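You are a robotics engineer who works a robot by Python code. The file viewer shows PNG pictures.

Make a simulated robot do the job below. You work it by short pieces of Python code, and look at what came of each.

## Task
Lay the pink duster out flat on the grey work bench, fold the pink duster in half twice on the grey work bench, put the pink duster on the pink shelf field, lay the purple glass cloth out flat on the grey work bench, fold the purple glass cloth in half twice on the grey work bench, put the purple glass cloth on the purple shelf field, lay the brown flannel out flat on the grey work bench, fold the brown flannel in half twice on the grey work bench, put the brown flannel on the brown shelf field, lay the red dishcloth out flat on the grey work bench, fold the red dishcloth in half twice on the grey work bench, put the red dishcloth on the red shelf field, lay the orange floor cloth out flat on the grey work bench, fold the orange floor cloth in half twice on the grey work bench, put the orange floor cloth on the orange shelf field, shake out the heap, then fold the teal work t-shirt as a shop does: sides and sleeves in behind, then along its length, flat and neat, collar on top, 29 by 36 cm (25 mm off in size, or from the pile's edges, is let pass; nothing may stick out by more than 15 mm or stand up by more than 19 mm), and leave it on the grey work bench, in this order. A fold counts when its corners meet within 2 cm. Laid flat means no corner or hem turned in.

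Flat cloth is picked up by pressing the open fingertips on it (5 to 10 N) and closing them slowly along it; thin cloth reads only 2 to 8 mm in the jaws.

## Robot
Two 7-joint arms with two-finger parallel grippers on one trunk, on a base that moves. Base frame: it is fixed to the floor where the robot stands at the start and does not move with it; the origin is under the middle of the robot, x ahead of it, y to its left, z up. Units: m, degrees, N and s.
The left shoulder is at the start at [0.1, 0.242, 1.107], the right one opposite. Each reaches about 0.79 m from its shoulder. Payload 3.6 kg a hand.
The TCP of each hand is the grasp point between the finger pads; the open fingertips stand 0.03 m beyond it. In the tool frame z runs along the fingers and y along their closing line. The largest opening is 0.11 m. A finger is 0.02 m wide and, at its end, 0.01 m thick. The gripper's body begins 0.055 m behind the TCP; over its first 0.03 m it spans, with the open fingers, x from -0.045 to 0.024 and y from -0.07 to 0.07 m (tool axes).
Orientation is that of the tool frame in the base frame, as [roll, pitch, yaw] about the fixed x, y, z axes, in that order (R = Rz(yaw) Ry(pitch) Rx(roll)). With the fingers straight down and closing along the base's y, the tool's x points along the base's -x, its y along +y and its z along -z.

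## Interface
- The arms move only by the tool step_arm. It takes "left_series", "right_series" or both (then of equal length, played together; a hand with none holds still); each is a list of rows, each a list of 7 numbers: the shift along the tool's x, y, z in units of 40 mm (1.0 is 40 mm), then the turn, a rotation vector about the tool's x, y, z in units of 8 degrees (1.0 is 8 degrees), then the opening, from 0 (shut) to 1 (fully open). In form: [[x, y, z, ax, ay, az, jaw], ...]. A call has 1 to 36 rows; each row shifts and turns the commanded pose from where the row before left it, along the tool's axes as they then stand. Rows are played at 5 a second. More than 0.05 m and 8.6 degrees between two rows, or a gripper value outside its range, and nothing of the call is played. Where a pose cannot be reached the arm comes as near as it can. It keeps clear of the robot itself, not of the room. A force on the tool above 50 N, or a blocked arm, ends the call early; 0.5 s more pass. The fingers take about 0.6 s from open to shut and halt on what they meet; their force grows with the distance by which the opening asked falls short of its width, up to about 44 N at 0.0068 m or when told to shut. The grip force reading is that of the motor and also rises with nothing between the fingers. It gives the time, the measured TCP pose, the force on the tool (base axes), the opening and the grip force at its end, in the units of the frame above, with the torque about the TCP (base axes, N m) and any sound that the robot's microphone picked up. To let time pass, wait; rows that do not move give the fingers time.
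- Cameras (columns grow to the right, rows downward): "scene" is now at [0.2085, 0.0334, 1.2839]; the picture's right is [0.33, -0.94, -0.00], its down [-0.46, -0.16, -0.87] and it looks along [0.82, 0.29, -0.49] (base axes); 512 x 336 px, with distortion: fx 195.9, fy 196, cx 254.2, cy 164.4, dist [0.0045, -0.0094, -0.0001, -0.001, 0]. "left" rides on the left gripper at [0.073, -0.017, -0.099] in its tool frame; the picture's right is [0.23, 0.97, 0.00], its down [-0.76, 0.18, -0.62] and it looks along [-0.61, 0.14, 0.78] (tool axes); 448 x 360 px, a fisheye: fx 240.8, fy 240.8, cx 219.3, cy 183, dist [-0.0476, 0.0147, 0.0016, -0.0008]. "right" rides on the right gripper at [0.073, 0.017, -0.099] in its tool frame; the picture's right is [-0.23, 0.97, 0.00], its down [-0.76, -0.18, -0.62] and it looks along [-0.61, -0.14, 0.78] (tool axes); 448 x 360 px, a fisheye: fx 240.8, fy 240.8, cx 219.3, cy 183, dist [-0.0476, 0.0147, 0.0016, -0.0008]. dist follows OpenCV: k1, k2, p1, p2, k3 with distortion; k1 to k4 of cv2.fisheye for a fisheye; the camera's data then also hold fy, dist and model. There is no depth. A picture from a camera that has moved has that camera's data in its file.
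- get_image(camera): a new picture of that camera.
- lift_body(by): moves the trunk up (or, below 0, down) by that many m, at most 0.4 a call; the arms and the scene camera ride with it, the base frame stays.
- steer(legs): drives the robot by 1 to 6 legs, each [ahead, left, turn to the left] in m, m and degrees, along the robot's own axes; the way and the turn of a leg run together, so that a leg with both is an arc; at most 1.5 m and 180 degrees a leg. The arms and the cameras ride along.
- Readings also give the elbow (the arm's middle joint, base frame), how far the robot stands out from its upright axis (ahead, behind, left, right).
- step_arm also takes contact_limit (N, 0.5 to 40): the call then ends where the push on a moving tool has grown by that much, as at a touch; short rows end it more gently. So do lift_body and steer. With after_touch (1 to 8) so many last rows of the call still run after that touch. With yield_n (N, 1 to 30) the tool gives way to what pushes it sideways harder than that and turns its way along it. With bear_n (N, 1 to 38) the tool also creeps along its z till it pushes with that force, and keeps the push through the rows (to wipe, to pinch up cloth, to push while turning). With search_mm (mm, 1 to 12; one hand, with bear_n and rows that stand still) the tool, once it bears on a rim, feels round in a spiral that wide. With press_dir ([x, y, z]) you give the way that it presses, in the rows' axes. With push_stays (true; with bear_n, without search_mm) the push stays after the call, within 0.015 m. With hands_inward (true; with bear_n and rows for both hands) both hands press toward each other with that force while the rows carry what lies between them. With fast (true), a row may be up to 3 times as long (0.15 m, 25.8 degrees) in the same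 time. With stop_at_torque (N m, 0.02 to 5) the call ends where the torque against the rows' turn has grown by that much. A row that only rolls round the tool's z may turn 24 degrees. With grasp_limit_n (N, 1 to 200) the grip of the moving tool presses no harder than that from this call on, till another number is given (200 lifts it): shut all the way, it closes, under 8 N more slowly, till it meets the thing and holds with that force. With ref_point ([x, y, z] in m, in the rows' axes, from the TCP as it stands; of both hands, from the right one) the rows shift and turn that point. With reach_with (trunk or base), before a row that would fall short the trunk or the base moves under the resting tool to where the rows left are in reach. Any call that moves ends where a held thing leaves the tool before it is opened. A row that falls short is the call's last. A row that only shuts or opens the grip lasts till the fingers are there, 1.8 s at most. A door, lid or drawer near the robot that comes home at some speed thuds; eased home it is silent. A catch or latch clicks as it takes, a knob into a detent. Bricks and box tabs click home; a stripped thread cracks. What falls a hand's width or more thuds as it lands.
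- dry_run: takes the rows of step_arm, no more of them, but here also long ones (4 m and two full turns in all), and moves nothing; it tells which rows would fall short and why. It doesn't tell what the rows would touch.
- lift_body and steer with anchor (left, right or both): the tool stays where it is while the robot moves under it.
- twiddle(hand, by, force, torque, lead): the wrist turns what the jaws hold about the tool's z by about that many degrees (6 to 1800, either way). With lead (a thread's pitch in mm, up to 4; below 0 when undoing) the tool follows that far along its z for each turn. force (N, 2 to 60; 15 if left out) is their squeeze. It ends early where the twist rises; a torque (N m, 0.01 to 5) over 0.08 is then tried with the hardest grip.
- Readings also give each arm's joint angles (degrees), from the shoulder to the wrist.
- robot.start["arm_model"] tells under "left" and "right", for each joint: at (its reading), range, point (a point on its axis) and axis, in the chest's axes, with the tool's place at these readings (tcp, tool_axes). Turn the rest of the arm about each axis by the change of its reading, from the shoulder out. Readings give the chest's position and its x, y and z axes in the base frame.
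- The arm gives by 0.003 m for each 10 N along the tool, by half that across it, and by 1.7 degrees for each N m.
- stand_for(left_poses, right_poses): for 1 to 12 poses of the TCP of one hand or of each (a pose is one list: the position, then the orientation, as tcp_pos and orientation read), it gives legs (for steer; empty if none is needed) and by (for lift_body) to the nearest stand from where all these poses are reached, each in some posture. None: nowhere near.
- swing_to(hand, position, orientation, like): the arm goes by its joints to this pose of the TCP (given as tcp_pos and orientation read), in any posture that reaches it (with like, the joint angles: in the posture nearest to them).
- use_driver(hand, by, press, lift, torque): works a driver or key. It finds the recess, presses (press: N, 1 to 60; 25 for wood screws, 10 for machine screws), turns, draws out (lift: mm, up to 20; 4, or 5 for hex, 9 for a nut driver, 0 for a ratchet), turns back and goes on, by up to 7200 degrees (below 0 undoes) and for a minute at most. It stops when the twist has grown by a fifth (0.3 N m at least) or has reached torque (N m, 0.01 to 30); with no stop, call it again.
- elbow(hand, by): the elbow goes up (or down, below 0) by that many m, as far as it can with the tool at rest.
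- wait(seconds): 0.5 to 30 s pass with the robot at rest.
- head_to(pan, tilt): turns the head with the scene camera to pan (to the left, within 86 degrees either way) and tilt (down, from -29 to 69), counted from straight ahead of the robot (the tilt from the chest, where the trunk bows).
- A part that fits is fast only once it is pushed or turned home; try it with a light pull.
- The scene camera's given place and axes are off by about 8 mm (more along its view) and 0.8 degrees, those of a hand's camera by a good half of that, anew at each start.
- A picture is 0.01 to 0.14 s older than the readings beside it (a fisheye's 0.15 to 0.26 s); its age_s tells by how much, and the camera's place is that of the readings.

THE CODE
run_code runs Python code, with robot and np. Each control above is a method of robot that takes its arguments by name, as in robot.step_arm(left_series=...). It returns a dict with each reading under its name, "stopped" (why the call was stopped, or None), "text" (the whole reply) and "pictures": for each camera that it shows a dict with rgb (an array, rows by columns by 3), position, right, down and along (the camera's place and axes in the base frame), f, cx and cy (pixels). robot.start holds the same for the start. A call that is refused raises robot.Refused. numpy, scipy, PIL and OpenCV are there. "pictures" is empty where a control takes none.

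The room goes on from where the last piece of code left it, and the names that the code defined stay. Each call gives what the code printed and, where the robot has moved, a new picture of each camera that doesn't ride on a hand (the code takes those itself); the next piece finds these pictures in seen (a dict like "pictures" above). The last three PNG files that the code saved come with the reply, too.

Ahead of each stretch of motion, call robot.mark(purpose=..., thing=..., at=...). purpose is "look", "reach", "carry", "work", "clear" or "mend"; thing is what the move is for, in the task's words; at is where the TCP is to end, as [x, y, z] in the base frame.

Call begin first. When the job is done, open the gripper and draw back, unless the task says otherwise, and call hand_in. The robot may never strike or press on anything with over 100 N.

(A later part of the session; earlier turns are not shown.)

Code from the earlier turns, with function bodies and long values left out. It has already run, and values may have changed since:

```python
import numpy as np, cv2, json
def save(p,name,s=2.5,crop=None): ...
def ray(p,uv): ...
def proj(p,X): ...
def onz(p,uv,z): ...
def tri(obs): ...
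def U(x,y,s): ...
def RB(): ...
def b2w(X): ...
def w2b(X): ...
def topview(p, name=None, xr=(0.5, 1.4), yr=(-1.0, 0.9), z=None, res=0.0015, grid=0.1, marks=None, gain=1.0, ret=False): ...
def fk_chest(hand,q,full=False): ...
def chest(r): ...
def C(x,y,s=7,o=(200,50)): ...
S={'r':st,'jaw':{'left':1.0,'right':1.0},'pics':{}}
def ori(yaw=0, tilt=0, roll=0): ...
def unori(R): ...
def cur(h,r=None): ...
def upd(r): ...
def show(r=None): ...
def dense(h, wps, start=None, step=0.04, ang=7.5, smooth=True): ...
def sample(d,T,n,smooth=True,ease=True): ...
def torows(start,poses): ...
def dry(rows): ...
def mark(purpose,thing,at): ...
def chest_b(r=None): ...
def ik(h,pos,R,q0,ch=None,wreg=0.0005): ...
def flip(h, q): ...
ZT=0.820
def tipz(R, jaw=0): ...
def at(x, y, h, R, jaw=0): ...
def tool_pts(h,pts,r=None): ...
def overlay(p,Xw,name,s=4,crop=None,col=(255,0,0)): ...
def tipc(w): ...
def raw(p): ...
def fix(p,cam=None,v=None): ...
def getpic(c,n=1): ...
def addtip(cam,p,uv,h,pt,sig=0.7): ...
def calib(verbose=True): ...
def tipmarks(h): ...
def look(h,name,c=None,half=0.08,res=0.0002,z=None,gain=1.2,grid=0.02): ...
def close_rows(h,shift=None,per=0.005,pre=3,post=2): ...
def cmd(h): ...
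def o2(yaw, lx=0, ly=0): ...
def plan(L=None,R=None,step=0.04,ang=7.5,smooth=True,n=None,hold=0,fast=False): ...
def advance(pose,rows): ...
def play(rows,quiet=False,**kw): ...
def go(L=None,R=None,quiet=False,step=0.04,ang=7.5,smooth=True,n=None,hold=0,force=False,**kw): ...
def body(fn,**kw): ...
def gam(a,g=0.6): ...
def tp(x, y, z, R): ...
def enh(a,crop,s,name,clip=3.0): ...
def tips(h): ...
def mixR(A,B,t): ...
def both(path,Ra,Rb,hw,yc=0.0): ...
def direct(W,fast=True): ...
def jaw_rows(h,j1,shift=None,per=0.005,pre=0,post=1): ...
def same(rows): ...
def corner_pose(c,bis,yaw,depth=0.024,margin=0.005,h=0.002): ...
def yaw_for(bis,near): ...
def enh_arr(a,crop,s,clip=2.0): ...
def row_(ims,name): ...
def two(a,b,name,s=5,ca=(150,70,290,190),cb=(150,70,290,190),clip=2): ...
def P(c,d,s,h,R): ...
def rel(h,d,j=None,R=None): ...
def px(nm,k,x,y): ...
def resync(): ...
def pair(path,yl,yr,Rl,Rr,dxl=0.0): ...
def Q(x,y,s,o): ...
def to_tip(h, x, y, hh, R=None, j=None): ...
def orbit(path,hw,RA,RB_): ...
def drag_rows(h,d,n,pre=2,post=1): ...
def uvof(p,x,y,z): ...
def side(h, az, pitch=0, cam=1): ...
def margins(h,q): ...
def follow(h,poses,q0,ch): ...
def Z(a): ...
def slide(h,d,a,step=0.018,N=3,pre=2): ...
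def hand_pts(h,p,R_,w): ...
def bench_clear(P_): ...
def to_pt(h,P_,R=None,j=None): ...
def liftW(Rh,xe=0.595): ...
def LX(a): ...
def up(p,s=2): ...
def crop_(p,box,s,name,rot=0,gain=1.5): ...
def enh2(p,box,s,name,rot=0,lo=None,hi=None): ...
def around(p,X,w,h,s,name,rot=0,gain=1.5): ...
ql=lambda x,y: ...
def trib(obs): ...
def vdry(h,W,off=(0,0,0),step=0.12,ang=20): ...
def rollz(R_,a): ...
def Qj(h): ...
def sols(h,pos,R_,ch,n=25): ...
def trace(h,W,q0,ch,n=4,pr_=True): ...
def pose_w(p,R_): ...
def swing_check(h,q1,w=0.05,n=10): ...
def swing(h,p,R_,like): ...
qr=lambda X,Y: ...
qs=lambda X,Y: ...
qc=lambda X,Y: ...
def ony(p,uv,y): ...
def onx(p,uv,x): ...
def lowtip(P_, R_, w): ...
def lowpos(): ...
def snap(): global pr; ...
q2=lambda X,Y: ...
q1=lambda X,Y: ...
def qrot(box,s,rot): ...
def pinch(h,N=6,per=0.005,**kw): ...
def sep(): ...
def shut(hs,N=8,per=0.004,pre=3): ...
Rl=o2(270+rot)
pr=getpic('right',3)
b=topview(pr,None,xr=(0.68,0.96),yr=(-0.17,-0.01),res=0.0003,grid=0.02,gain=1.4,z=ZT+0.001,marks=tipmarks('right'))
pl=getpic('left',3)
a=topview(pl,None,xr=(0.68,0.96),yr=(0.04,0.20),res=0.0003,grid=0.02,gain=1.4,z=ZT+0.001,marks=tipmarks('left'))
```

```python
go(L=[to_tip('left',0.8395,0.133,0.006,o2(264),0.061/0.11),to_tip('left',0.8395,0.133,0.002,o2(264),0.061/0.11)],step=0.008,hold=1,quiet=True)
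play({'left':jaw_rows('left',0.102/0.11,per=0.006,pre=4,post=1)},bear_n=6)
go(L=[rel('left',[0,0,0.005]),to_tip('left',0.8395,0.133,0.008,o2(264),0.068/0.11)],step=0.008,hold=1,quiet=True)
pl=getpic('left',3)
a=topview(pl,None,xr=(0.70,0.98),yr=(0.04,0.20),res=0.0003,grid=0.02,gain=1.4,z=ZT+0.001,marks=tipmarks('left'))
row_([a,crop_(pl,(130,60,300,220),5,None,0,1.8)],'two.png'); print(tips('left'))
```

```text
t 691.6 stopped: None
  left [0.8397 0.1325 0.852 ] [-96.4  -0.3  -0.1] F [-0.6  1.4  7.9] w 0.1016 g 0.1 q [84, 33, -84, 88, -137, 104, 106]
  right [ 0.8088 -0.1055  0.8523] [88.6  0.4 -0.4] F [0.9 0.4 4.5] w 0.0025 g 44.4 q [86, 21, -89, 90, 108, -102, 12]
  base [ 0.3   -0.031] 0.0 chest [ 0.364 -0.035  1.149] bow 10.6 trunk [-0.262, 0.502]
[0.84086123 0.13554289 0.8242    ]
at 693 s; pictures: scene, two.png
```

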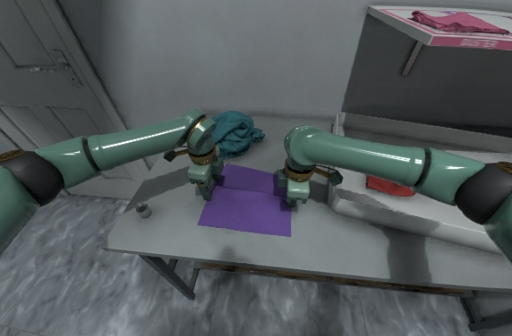

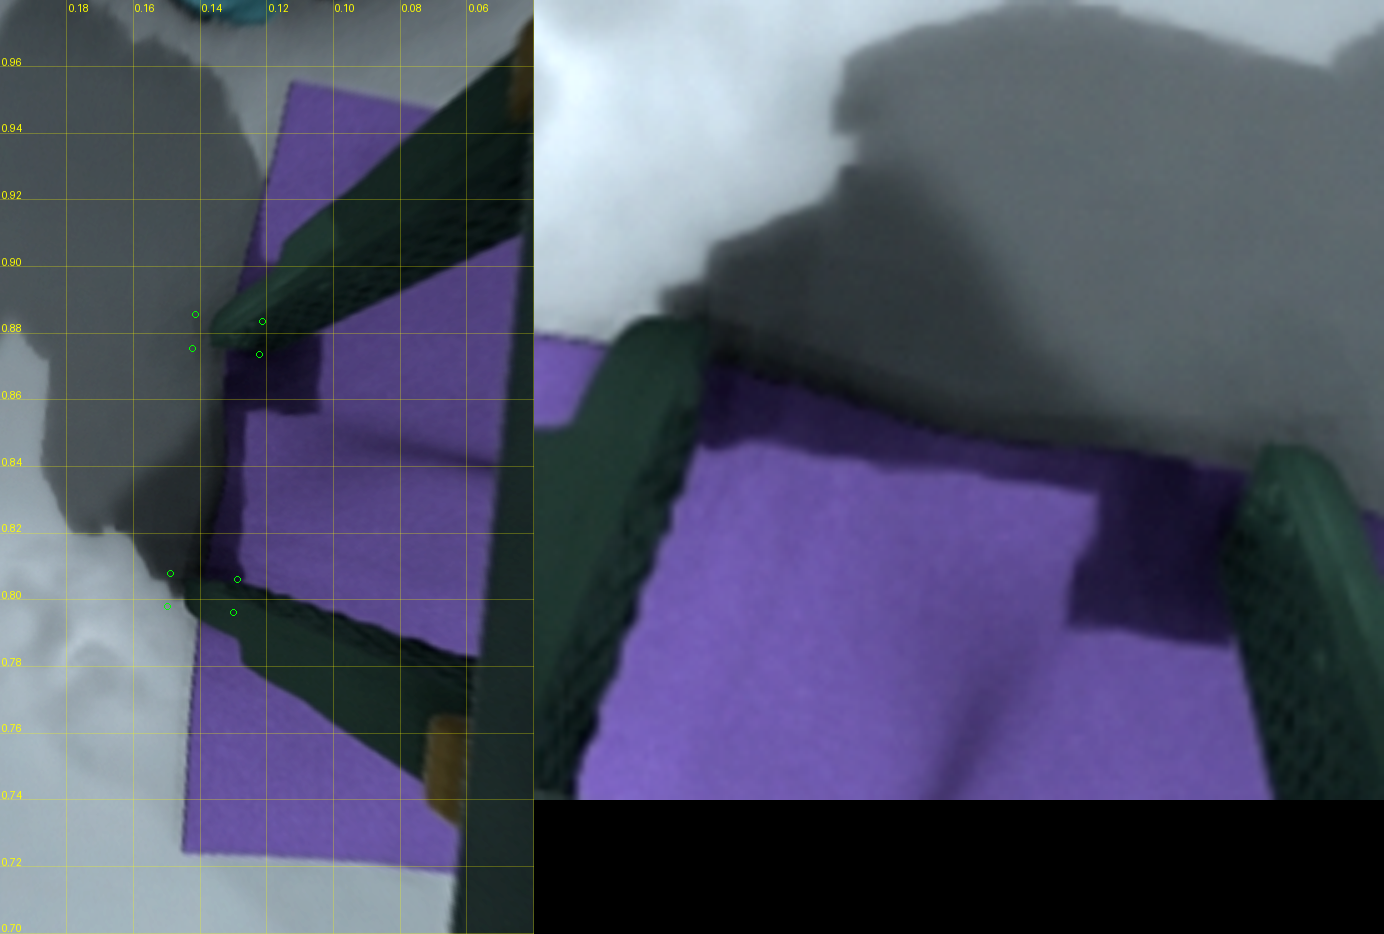

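```python
show(S['r'])
ps=getpic('scene',3); pl=getpic('left',2); pr=getpic('right',2)
topview(ps,'a.png',xr=(0.62,1.05),yr=(-0.22,0.26),res=0.0006,grid=0.05,gain=1.3,marks=np.r_[tipmarks('left'),tipmarks('right')])
crop_(pl,(0,0,448,360),2,'b.png',gain=1.3)
crop_(pr,(0,0,448,360),2,'c.png',gain=1.3)
```

```text
t 692.6 stopped: None
  left [0.8409 0.1355 0.8542] [-95.6  -0.    0. ] F [ 0.5 -0.  -0.2] w 0.0678 g 0.1 q [84, 33, -84, 88, -137, 105, 106]
  right [ 0.8089 -0.1054  0.8523] [88.6  0.3 -0.5] F [-0.  -1.4  5.6] w 0.0025 g 44.0 q [86, 21, -89, 90, 109, -102, 12]
  base [ 0.299 -0.031] 0.0 chest [ 0.364 -0.035  1.149] bow 10.6 trunk [-0.262, 0.502]
at 693 s; pictures: a.png, b.png, c.png
```

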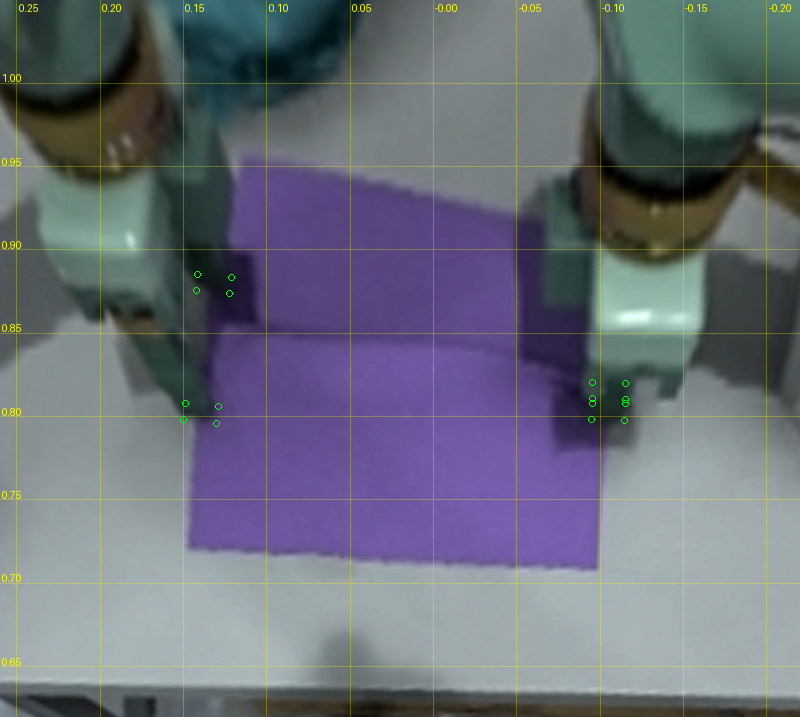

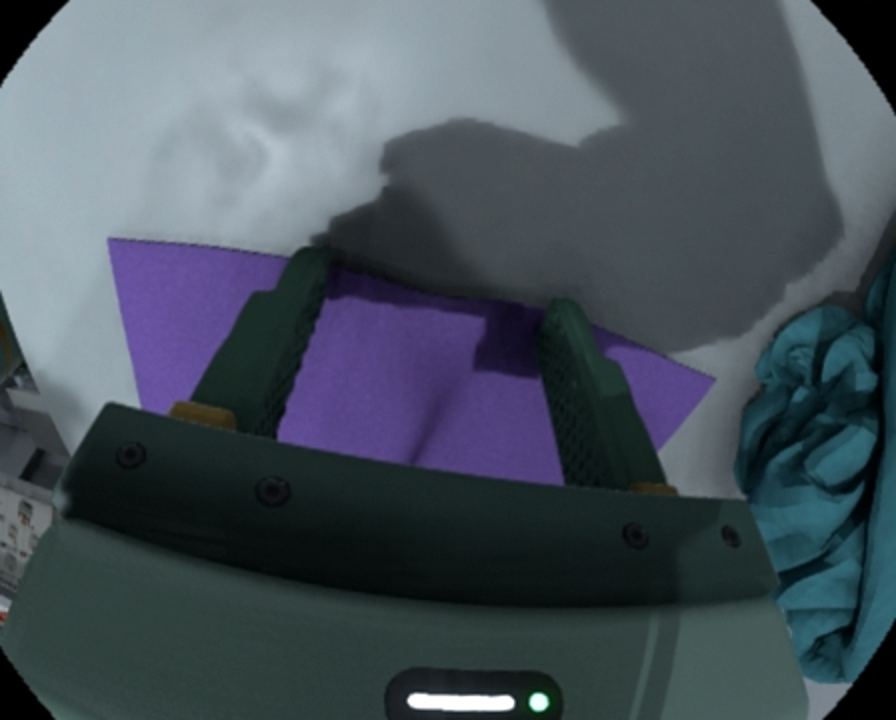

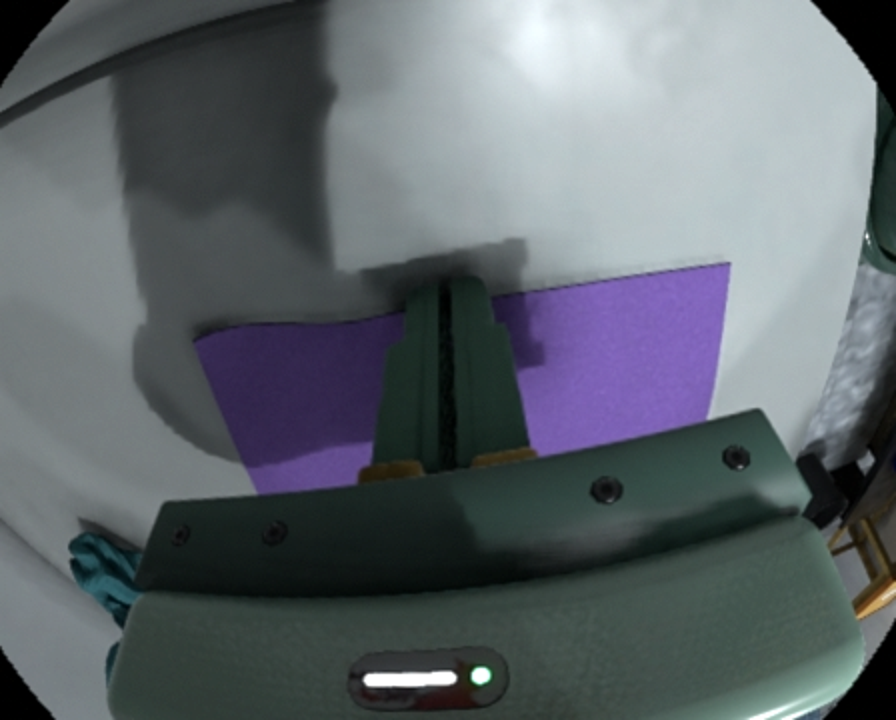

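```python
mark('reach','purple glass cloth',(0.840,0.131,0.85))
go(L=[to_tip('left',0.840,0.131,0.0012,o2(263.5),0.065/0.11)],quiet=True)
r=shut(['left'],N=6,per=0.004,pre=4)
ps=getpic('scene',3); pl=getpic('left',2); pr=getpic('right',2)
topview(ps,'a.png',xr=(0.62,1.05),yr=(-0.22,0.26),res=0.0006,grid=0.05,gain=1.3,marks=np.r_[tipmarks('left'),tipmarks('right')])
crop_(pl,(0,0,448,360),2,'b.png',gain=1.3)
crop_(pr,(0,0,448,360),2,'c.png',gain=1.3)
```

```text
t 701.4 stopped: None
  left [0.8397 0.1298 0.8509] [-96.4  -0.1   0. ] F [ 1. -1.  5.] w 0.0018 g 44.6 q [84, 32, -84, 88, -137, 104, 106]
  right [ 0.8088 -0.1055  0.8523] [88.6  0.3 -0.4] F [ 0.5 -0.2  5.4] w 0.0025 g 44.4 q [86, 21, -89, 90, 108, -102, 12]
  base [ 0.299 -0.032] 0.0 chest [ 0.364 -0.035  1.149] bow 10.6 trunk [-0.262, 0.502]
at 701 s; pictures: scene, a.png, b.png, c.png
```

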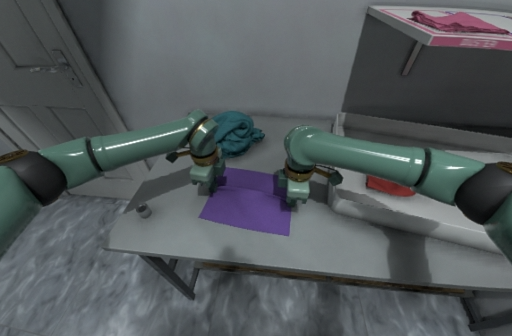

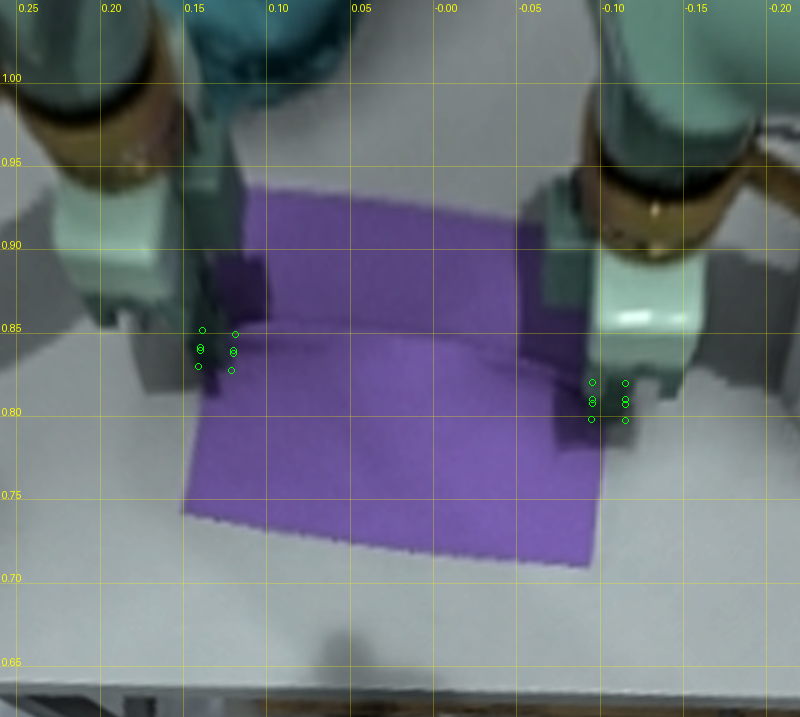

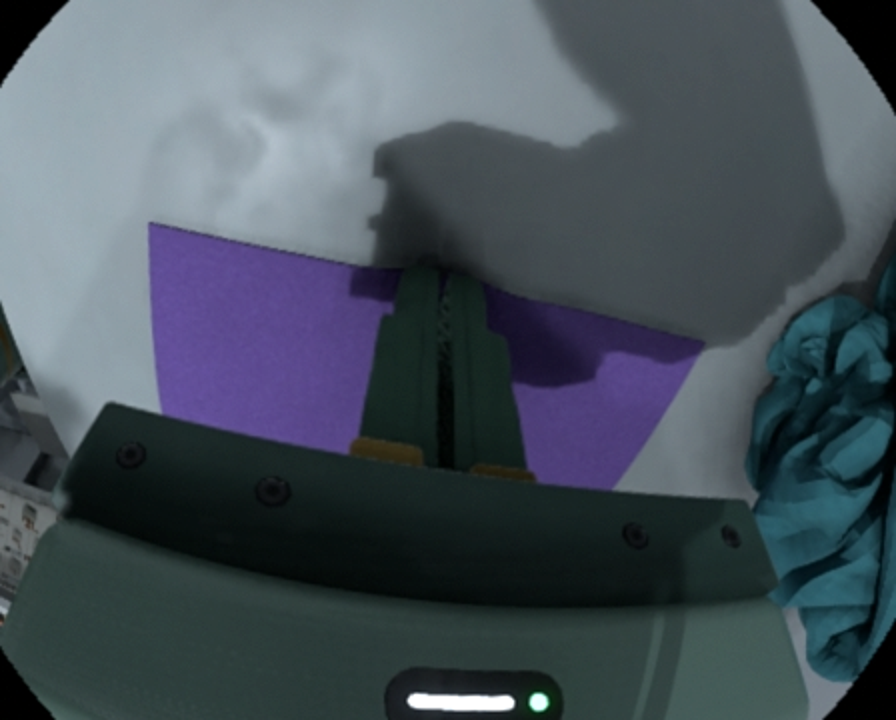

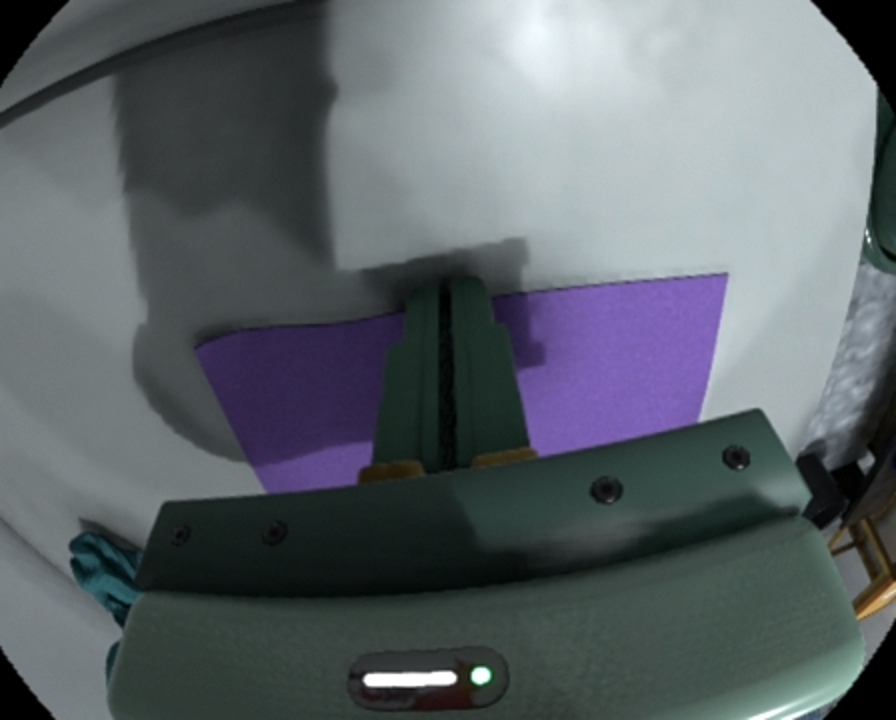

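```python
def gz(p,uv,h=0.001): return w2b(onz(p,np.array(uv,float).reshape(-1,2),ZT+h))
for p,h,pts in((pl,'left',[(149/2,222/2),(705/2,343/2)]),(pr,'right',[(728/2,273/2),(195/2,348/2)])):
    X=gz(p,np.array(pts)-0.25); t=tips(h)
    print(h,X.round(4),np.linalg.norm(X[:,:2]-t[:2],axis=1).round(4))
print(np.linalg.norm(tips('left')-tips('right')))
```

```text
left [[0.7436 0.1484 0.821 ]
 [0.9358 0.1236 0.821 ]] [0.0978 0.0963]
right [[ 0.7118 -0.0986  0.821 ]
 [ 0.9014 -0.1136  0.821 ]] [0.0974 0.0928]
0.23720002162958964
at 701 s; pictures: none, as the robot has not moved
```

```python
mark('work','purple glass cloth',(0.60,0.13,0.95))
S['cmd']={}
Rl,Rr=o2(270),o2(92)
P=pair([(0.80,0.085,0),(0.755,0.135,0),(0.67,0.15,0),(0.607,0.135,0),(0.597,0.10,-5)],0.131,-0.106,Rl,Rr)
P['L']=[(tp(0.837,0.130,ZT+0.03,o2(265)),o2(265),0)]+P['L']; P['R']=[(tp(0.811,-0.1055,ZT+0.03,o2(89)),o2(89),0)]+P['R']
P['L'][1]=(P['L'][1][0]+np.array([0.008,0,0]),o2(267),0)
r=go(**P,step=0.03)
ps=getpic('scene',3); pl=getpic('left',2); pr=getpic('right',2)
crop_(ps,(120,120,400,336),3,'a.png',gain=1.3)
crop_(pl,(0,0,448,360),2,'b.png',gain=1.3)
crop_(pr,(0,0,448,360),2,'c.png',gain=1.3)
```

```text
DRY: left hand would fall short: row 11 (row 11: joint 4 at its end (1 is at the shoulder); short by 0.008 m and 1.0 degrees; another posture of the arm reaches the last pose; with reach_with the robot looks for a place from which the rows are in reach)
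Traceback (most recent call last):
  File "code257", line 7, in <module>
    r=go(**P,step=0.03)
  File "code26", line 46, in go
    if not force: raise RuntimeError('not in reach')
                  ^^^^^^^^^^^^^^^^^^^^^^^^^^^^^^^^^^
RuntimeError: not in reach
at 701 s; pictures: scene
```

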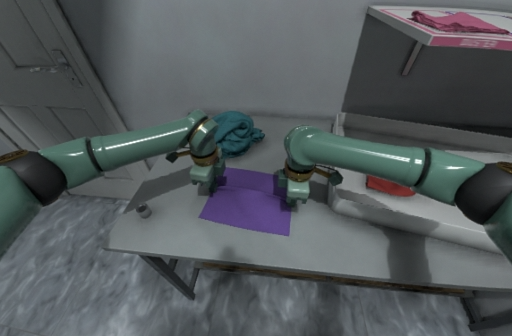

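```python
P=pair([(0.80,0.085,0),(0.755,0.135,-3),(0.67,0.15,-10),(0.61,0.135,-15),(0.597,0.10,-18)],0.121,-0.116,Rl,Rr)
P['L']=[(tp(0.837,0.129,ZT+0.03,o2(265)),o2(265),0)]+P['L']; P['R']=[(tp(0.811,-0.1065,ZT+0.03,o2(89)),o2(89),0)]+P['R']
P['L'][1]=(P['L'][1][0]+np.array([0.008,0,0]),o2(267),0)
r=go(**P,step=0.03)
ps=getpic('scene',3); pl=getpic('left',2); pr=getpic('right',2)
crop_(ps,(120,120,400,336),3,'a.png',gain=1.3)
crop_(pl,(0,0,448,360),2,'b.png',gain=1.3)
crop_(pr,(0,0,448,360),2,'c.png',gain=1.3)
```

```text
t 704.3 stopped: None
  left [0.6065 0.1226 0.9458] [-89.7   0.1 -17.8] F [-0.7 -0.1 -0.1] w 0.0016 g 44.2 q [83, 44, -75, 133, -124, 126, 136]
  right [ 0.6055 -0.1138  0.9475] [91.5  0.2 18.2] F [0.2 0.2 0.1] w 0.0026 g 44.1 q [100, 29, -94, 126, 138, -103, 36]
  base [ 0.3   -0.031] 0.0 chest [ 0.365 -0.035  1.149] bow 10.6 trunk [-0.262, 0.502]
at 705 s; pictures: scene, a.png, b.png, c.png
```

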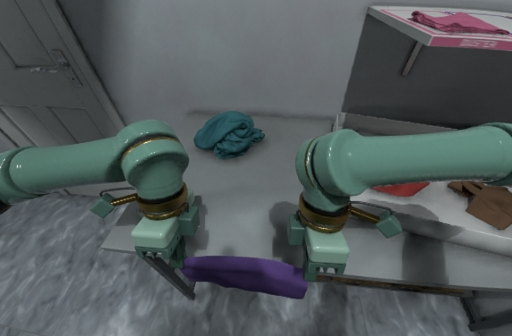

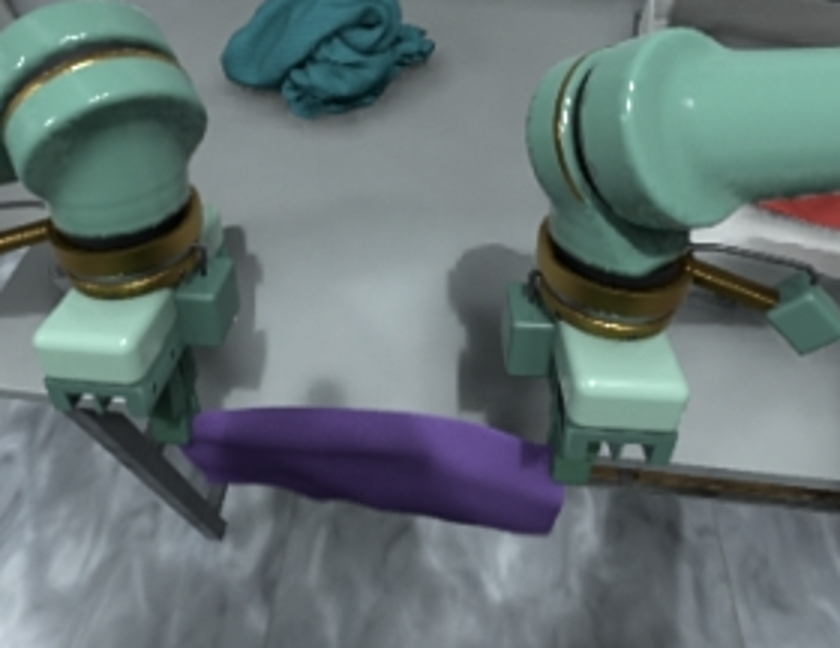

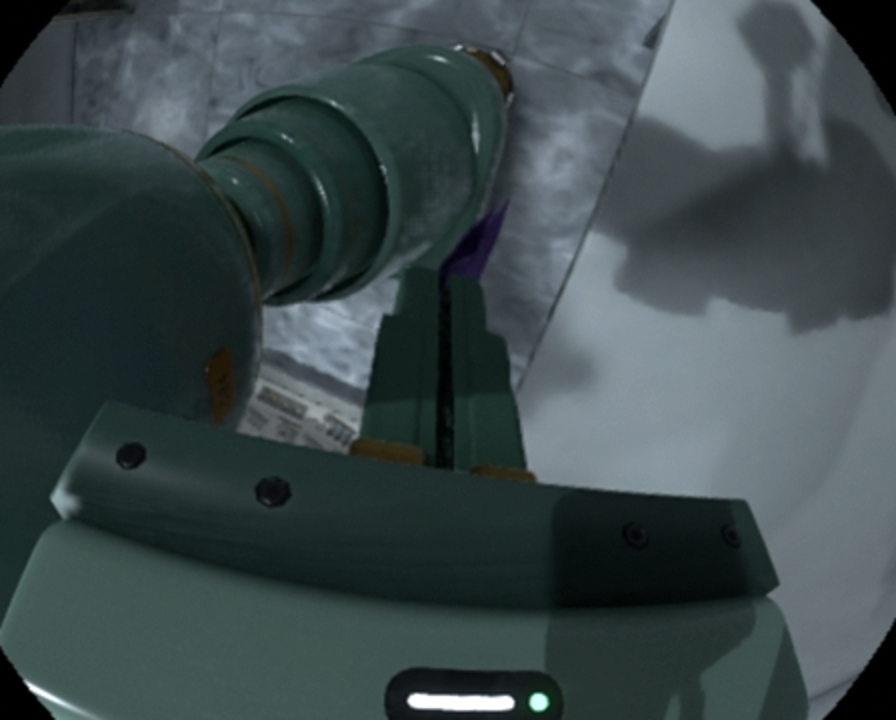

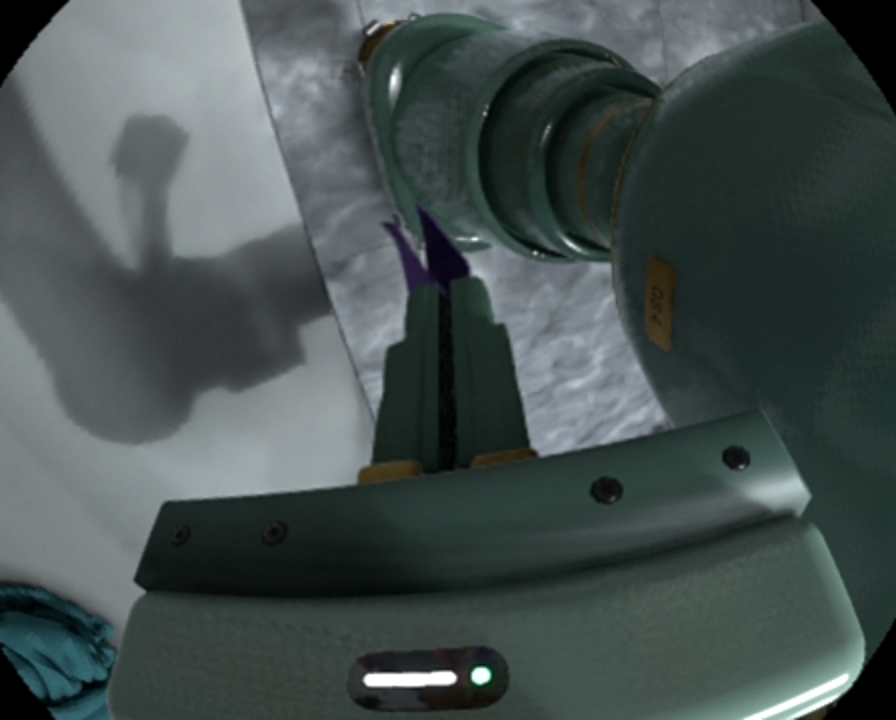

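```python
mark('work','purple glass cloth',(0.80,0.12,0.86))
for lean in (-38,-34,-30,-26):
    P=pair([(0.602,0.082,-20),(0.63,0.058,-24),(0.68,0.035,max(lean,-28)),(0.75,0.022,lean),(0.795,0.018,lean)],0.122,-0.117,Rl,Rr)
    t=dry(plan(**P,step=0.025)); print(lean,t[:200])
    if 'every row is in reach' in t: break
r=go(**P,step=0.025)
ps=getpic('scene',3); pl=getpic('left',2); pr=getpic('right',2)
topview(ps,'a.png',xr=(0.60,0.95),yr=(-0.22,0.26),res=0.0006,grid=0.05,gain=1.3,marks=np.r_[tipmarks('left'),tipmarks('right')])
crop_(pl,(0,0,448,360),2,'b.png',gain=1.3)
crop_(pr,(0,0,448,360),2,'c.png',gain=1.3)
```

```text
-38 every row is in reach
t 707.8 stopped: None
  left [0.8135 0.1227 0.86  ] [-89.6  -0.1 -38.1] F [-0.4  1.  -0.3] w 0.0016 g 43.6 q [90, 15, -100, 50, -117, 134, 76]
  right [ 0.8152 -0.1171  0.859 ] [91.7  1.  38.2] F [ 0.1 -0.5  0.3] w 0.0026 g 44.2 q [89, 2, -98, 38, 163, -136, -4]
  base [ 0.299 -0.031] 0.0 chest [ 0.365 -0.034  1.149] bow 10.6 trunk [-0.262, 0.502]
at 708 s; pictures: scene, a.png, b.png, c.png
```

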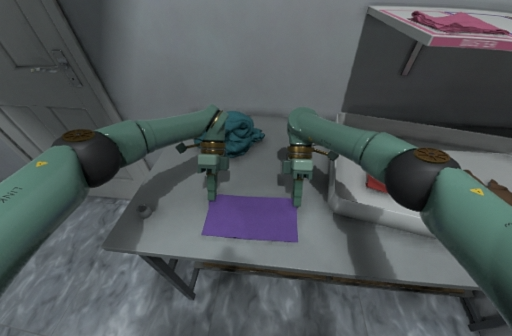

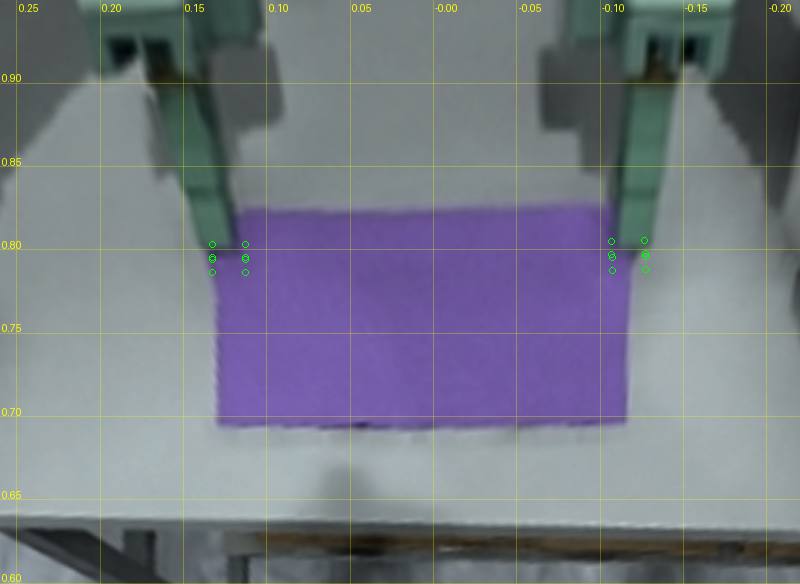

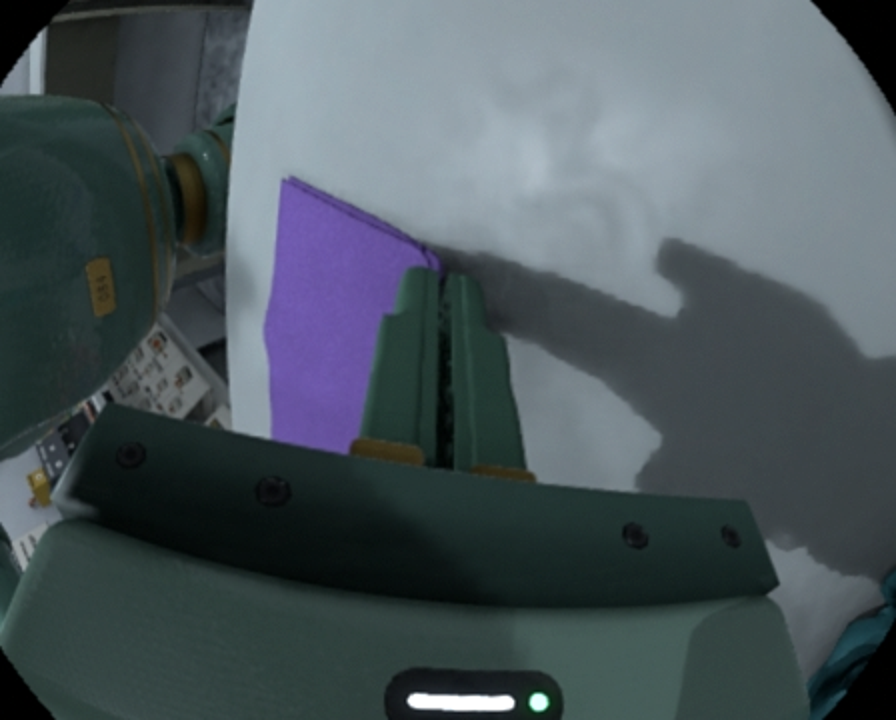

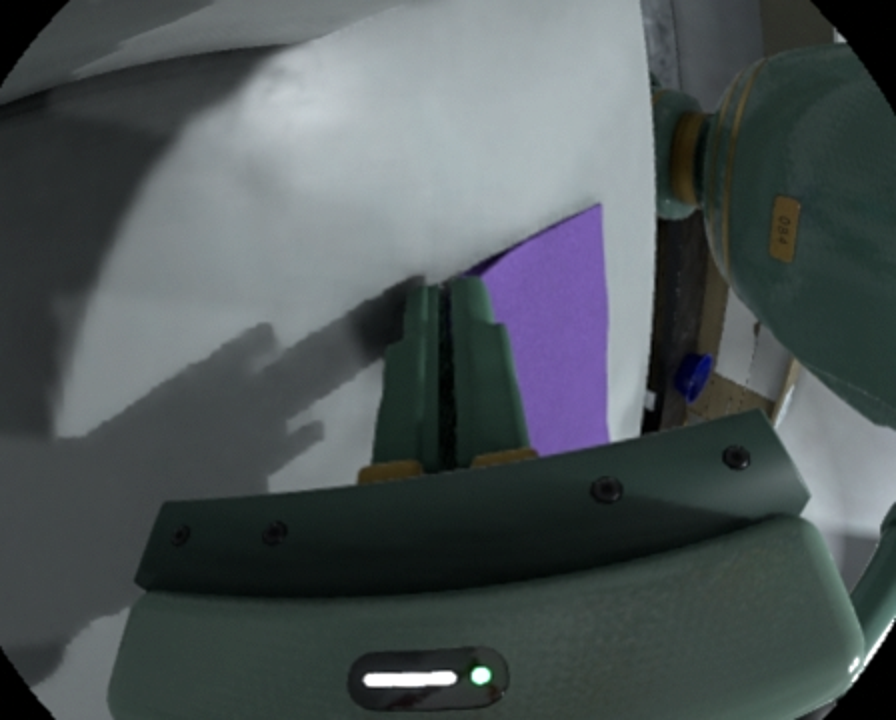

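```python
mark('clear','purple glass cloth',(0.82,0.16,0.92))
Al=cmd('left')[1]; Ar=cmd('right')[1]
go(L=[rel('left',(0.003,0,-0.005))],R=[rel('right',(0.003,0,-0.005))],quiet=True)
play({'left':[[0,0,0,0,0,0,0.11]]*2,'right':[[0,0,0,0,0,0,0.11]]*2},quiet=True)
L=[rel('left',(0.008,0.016,0.002),0.12),rel('left',(0.012,0.028,0.015),0.2),(at(0.83,0.15,0.06,o2(255,-20),0.4),o2(255,-20),0.4)]
Rw=[rel('right',(0.008,-0.016,0.002),0.12),rel('right',(0.010,-0.026,0.015),0.2),(at(0.78,-0.14,0.075,o2(75,-20),0.4),o2(75,-20),0.4)]
r=go(L=L,R=Rw,step=0.025)
ps=getpic('scene',3); pl=getpic('left',2); pr=getpic('right',2)
topview(ps,'a.png',xr=(0.60,0.95),yr=(-0.22,0.26),res=0.0006,grid=0.05,gain=1.3,marks=np.r_[tipmarks('left'),tipmarks('right')])
crop_(pl,(0,0,448,360),2,'b.png',gain=1.3)
crop_(pr,(0,0,448,360),2,'c.png',gain=1.3)
```

```text
t 711.1 stopped: None
  left [0.8401 0.1516 0.9176] [-103.6    5.   -19.1] F [-0.7 -0.1 -0.3] w 0.0445 g 0.0 q [97, 27, -93, 70, -120, 122, 76]
  right [ 0.7891 -0.139   0.9315] [75.7 -5.3 19.3] F [-0.4 -0.  -0.7] w 0.0444 g 0.0 q [100, 23, -95, 82, 146, -116, 23]
  base [ 0.299 -0.031] 0.0 chest [ 0.365 -0.034  1.148] bow 10.6 trunk [-0.262, 0.502]
at 711 s; pictures: scene, a.png, b.png, c.png
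```

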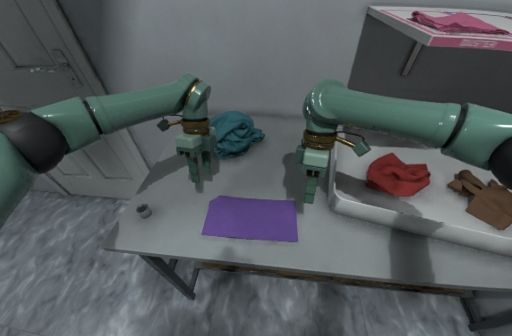

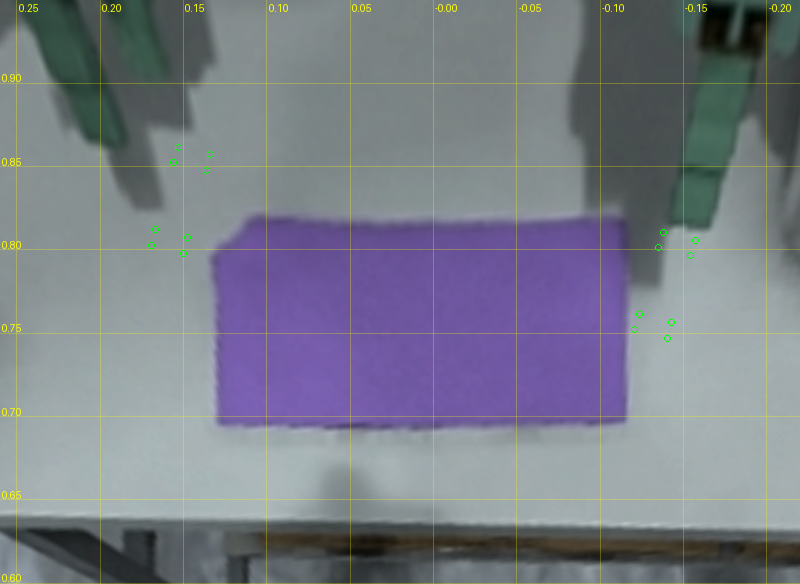

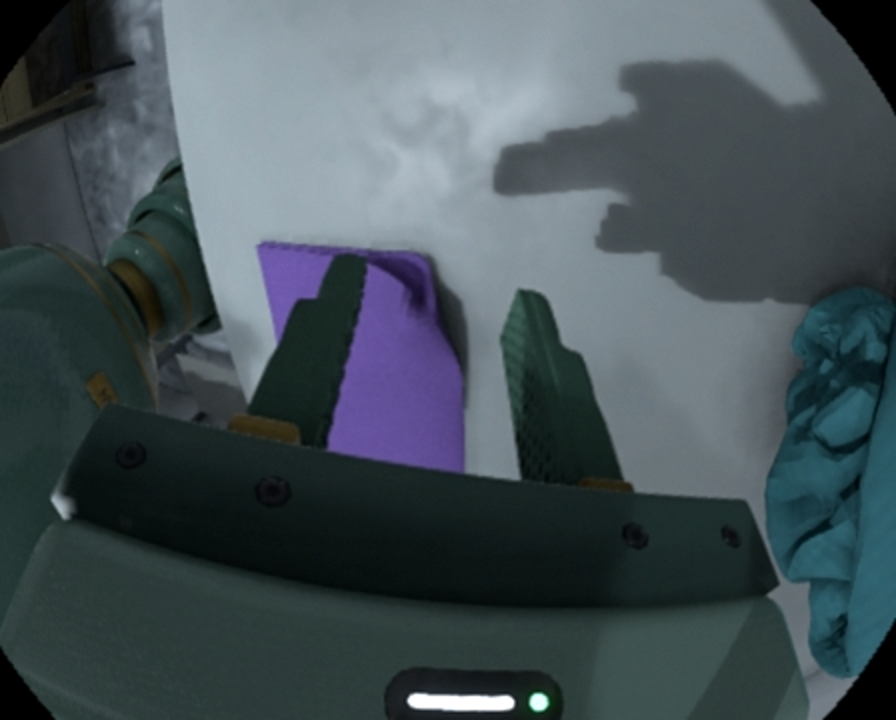

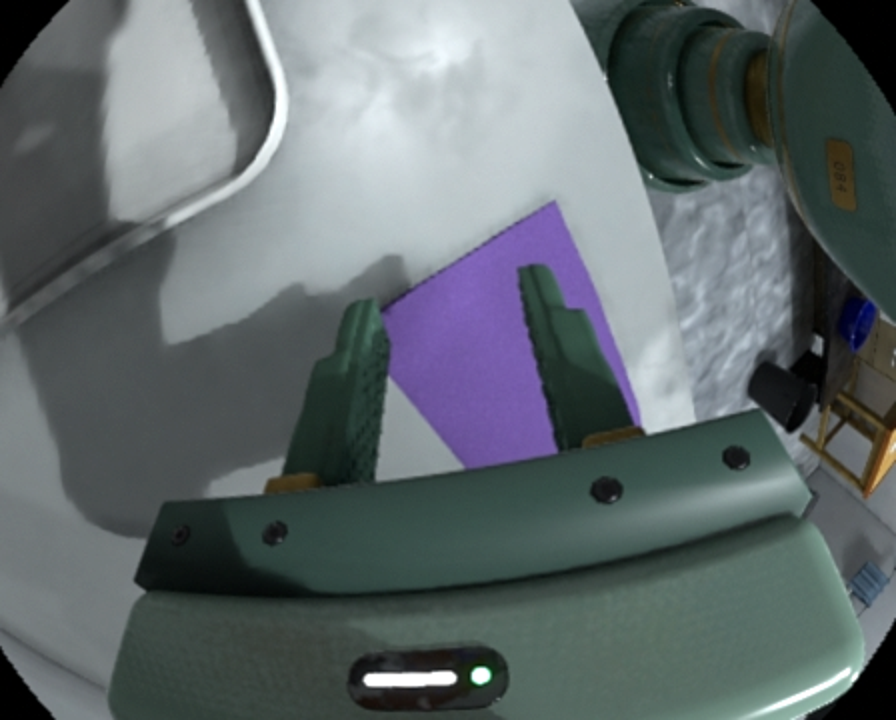

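```python
pl=getpic('left',4); ps=getpic('scene',4)
row_([enh_arr(pl['rgb'],(160,105,260,205),8,2),enh_arr(ps['rgb'],(195,180,245,230),16,2)],'a.png')
topview(pl,'b.png',xr=(0.68,0.86),yr=(0.0,0.18),res=0.00025,grid=0.02,gain=1.4)
```

```text
at 711 s; pictures: a.png, b.png
```

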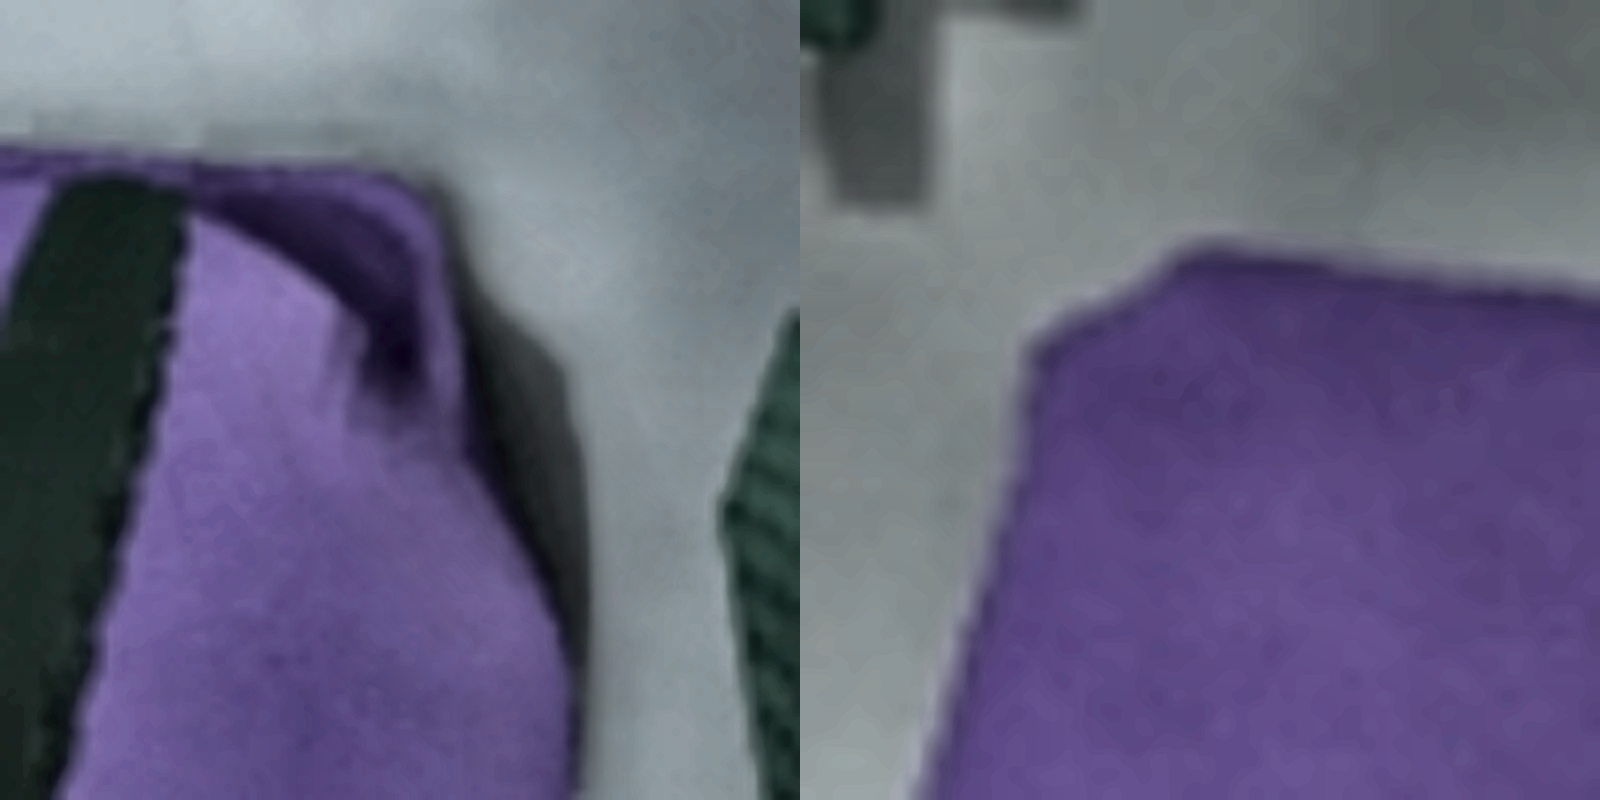

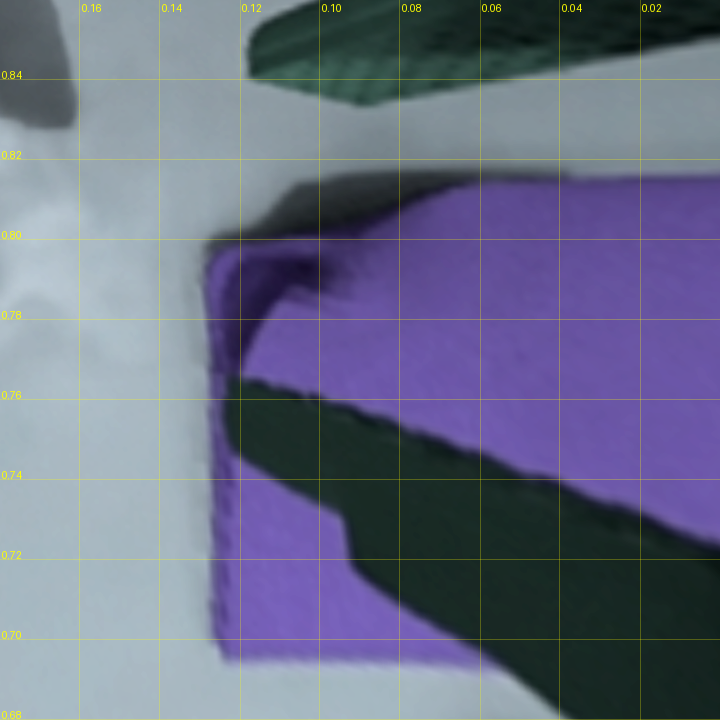

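```python
def lowf(x,y,h,R,w):
    # TCP that puts the lower finger's outer tip edge (middle) at (x,y,ZT+h)
    s=-np.sign(R[2,1]); return np.array([x,y,ZT+h])-R@np.array([0,s*(w/2+0.01),0.03])
Rs=side('left',-90,18,1); w=0.085
Lw=[(at(0.81,0.17,0.07,o2(215,-10,-30),0.6),o2(215,-10,-30),0.6),(lowf(0.775,0.165,0.03,Rs,w),Rs,w/0.11),(lowf(0.773,0.145,0.006,Rs,w),Rs,w/0.11)]
Rp=o2(90,0,28)
Rw=[(at(0.78,-0.06,0.07,o2(85,-10,10),0.35),o2(85,-10,10),0.35),(at(0.778,0.035,0.035,Rp,0.33),Rp,0.33),(at(0.778,0.047,0.006,Rp,0.33),Rp,0.33)]
rows=plan(L=Lw,R=Rw,step=0.03); print(len(rows['left']),dry(rows))
```

```text
17 every row is in reach
at 711 s; pictures: scene
```

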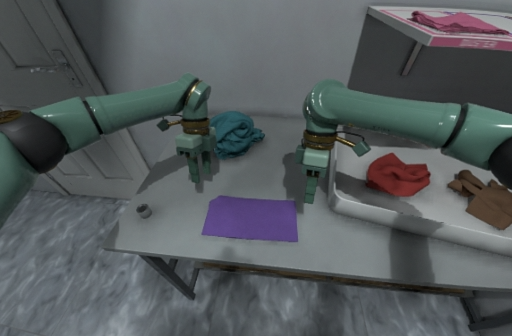

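```python
Rs=side('left',-98,20,1); w=0.085
mark('mend','purple glass cloth',lowf(0.773,0.143,0.006,Rs,w))
Lw=[(at(0.81,0.165,0.07,o2(215,-10,-30),0.6),o2(215,-10,-30),0.6),(lowf(0.778,0.158,0.03,Rs,w),Rs,w/0.11),(lowf(0.775,0.143,0.006,Rs,w),Rs,w/0.11)]
r=go(L=Lw,R=Rw,step=0.03,quiet=True)
r=play({'right':[[0,0,0,0,0,0,0.33]]*4},bear_n=3,press_dir=list(cur('right')[1].T@np.array([0,0,-1.])))
ps=getpic('scene',3); pl=getpic('left',3); pr=getpic('right',3)
topview(ps,'a.png',xr=(0.60,0.95),yr=(-0.15,0.33),res=0.0006,grid=0.05,gain=1.3,marks=np.r_[tipmarks('left'),tipmarks('right')])
crop_(pl,(60,40,390,300),3,'b.png',gain=1.4)
crop_(pr,(60,40,390,300),3,'c.png',gain=1.4)
```

```text
t 716.0 stopped: None
  left [0.7769 0.1524 0.8831] [1.722e+02 1.000e-01 7.020e+01] F [0.3 0.  0.1] w 0.0856 g 0.2 q [54, 52, -57, 86, -67, 81, -24]
  right [0.7789 0.0334 0.8534] [90.  27.8  0.1] F [-0.3 -0.1  2.3] w 0.0369 g 0.0 q [76, 14, -80, 89, 97, -78, 3]
  base [ 0.299 -0.031] 0.0 chest [ 0.365 -0.034  1.148] bow 10.6 trunk [-0.262, 0.502]
at 716 s; pictures: scene, a.png, b.png, c.png
```

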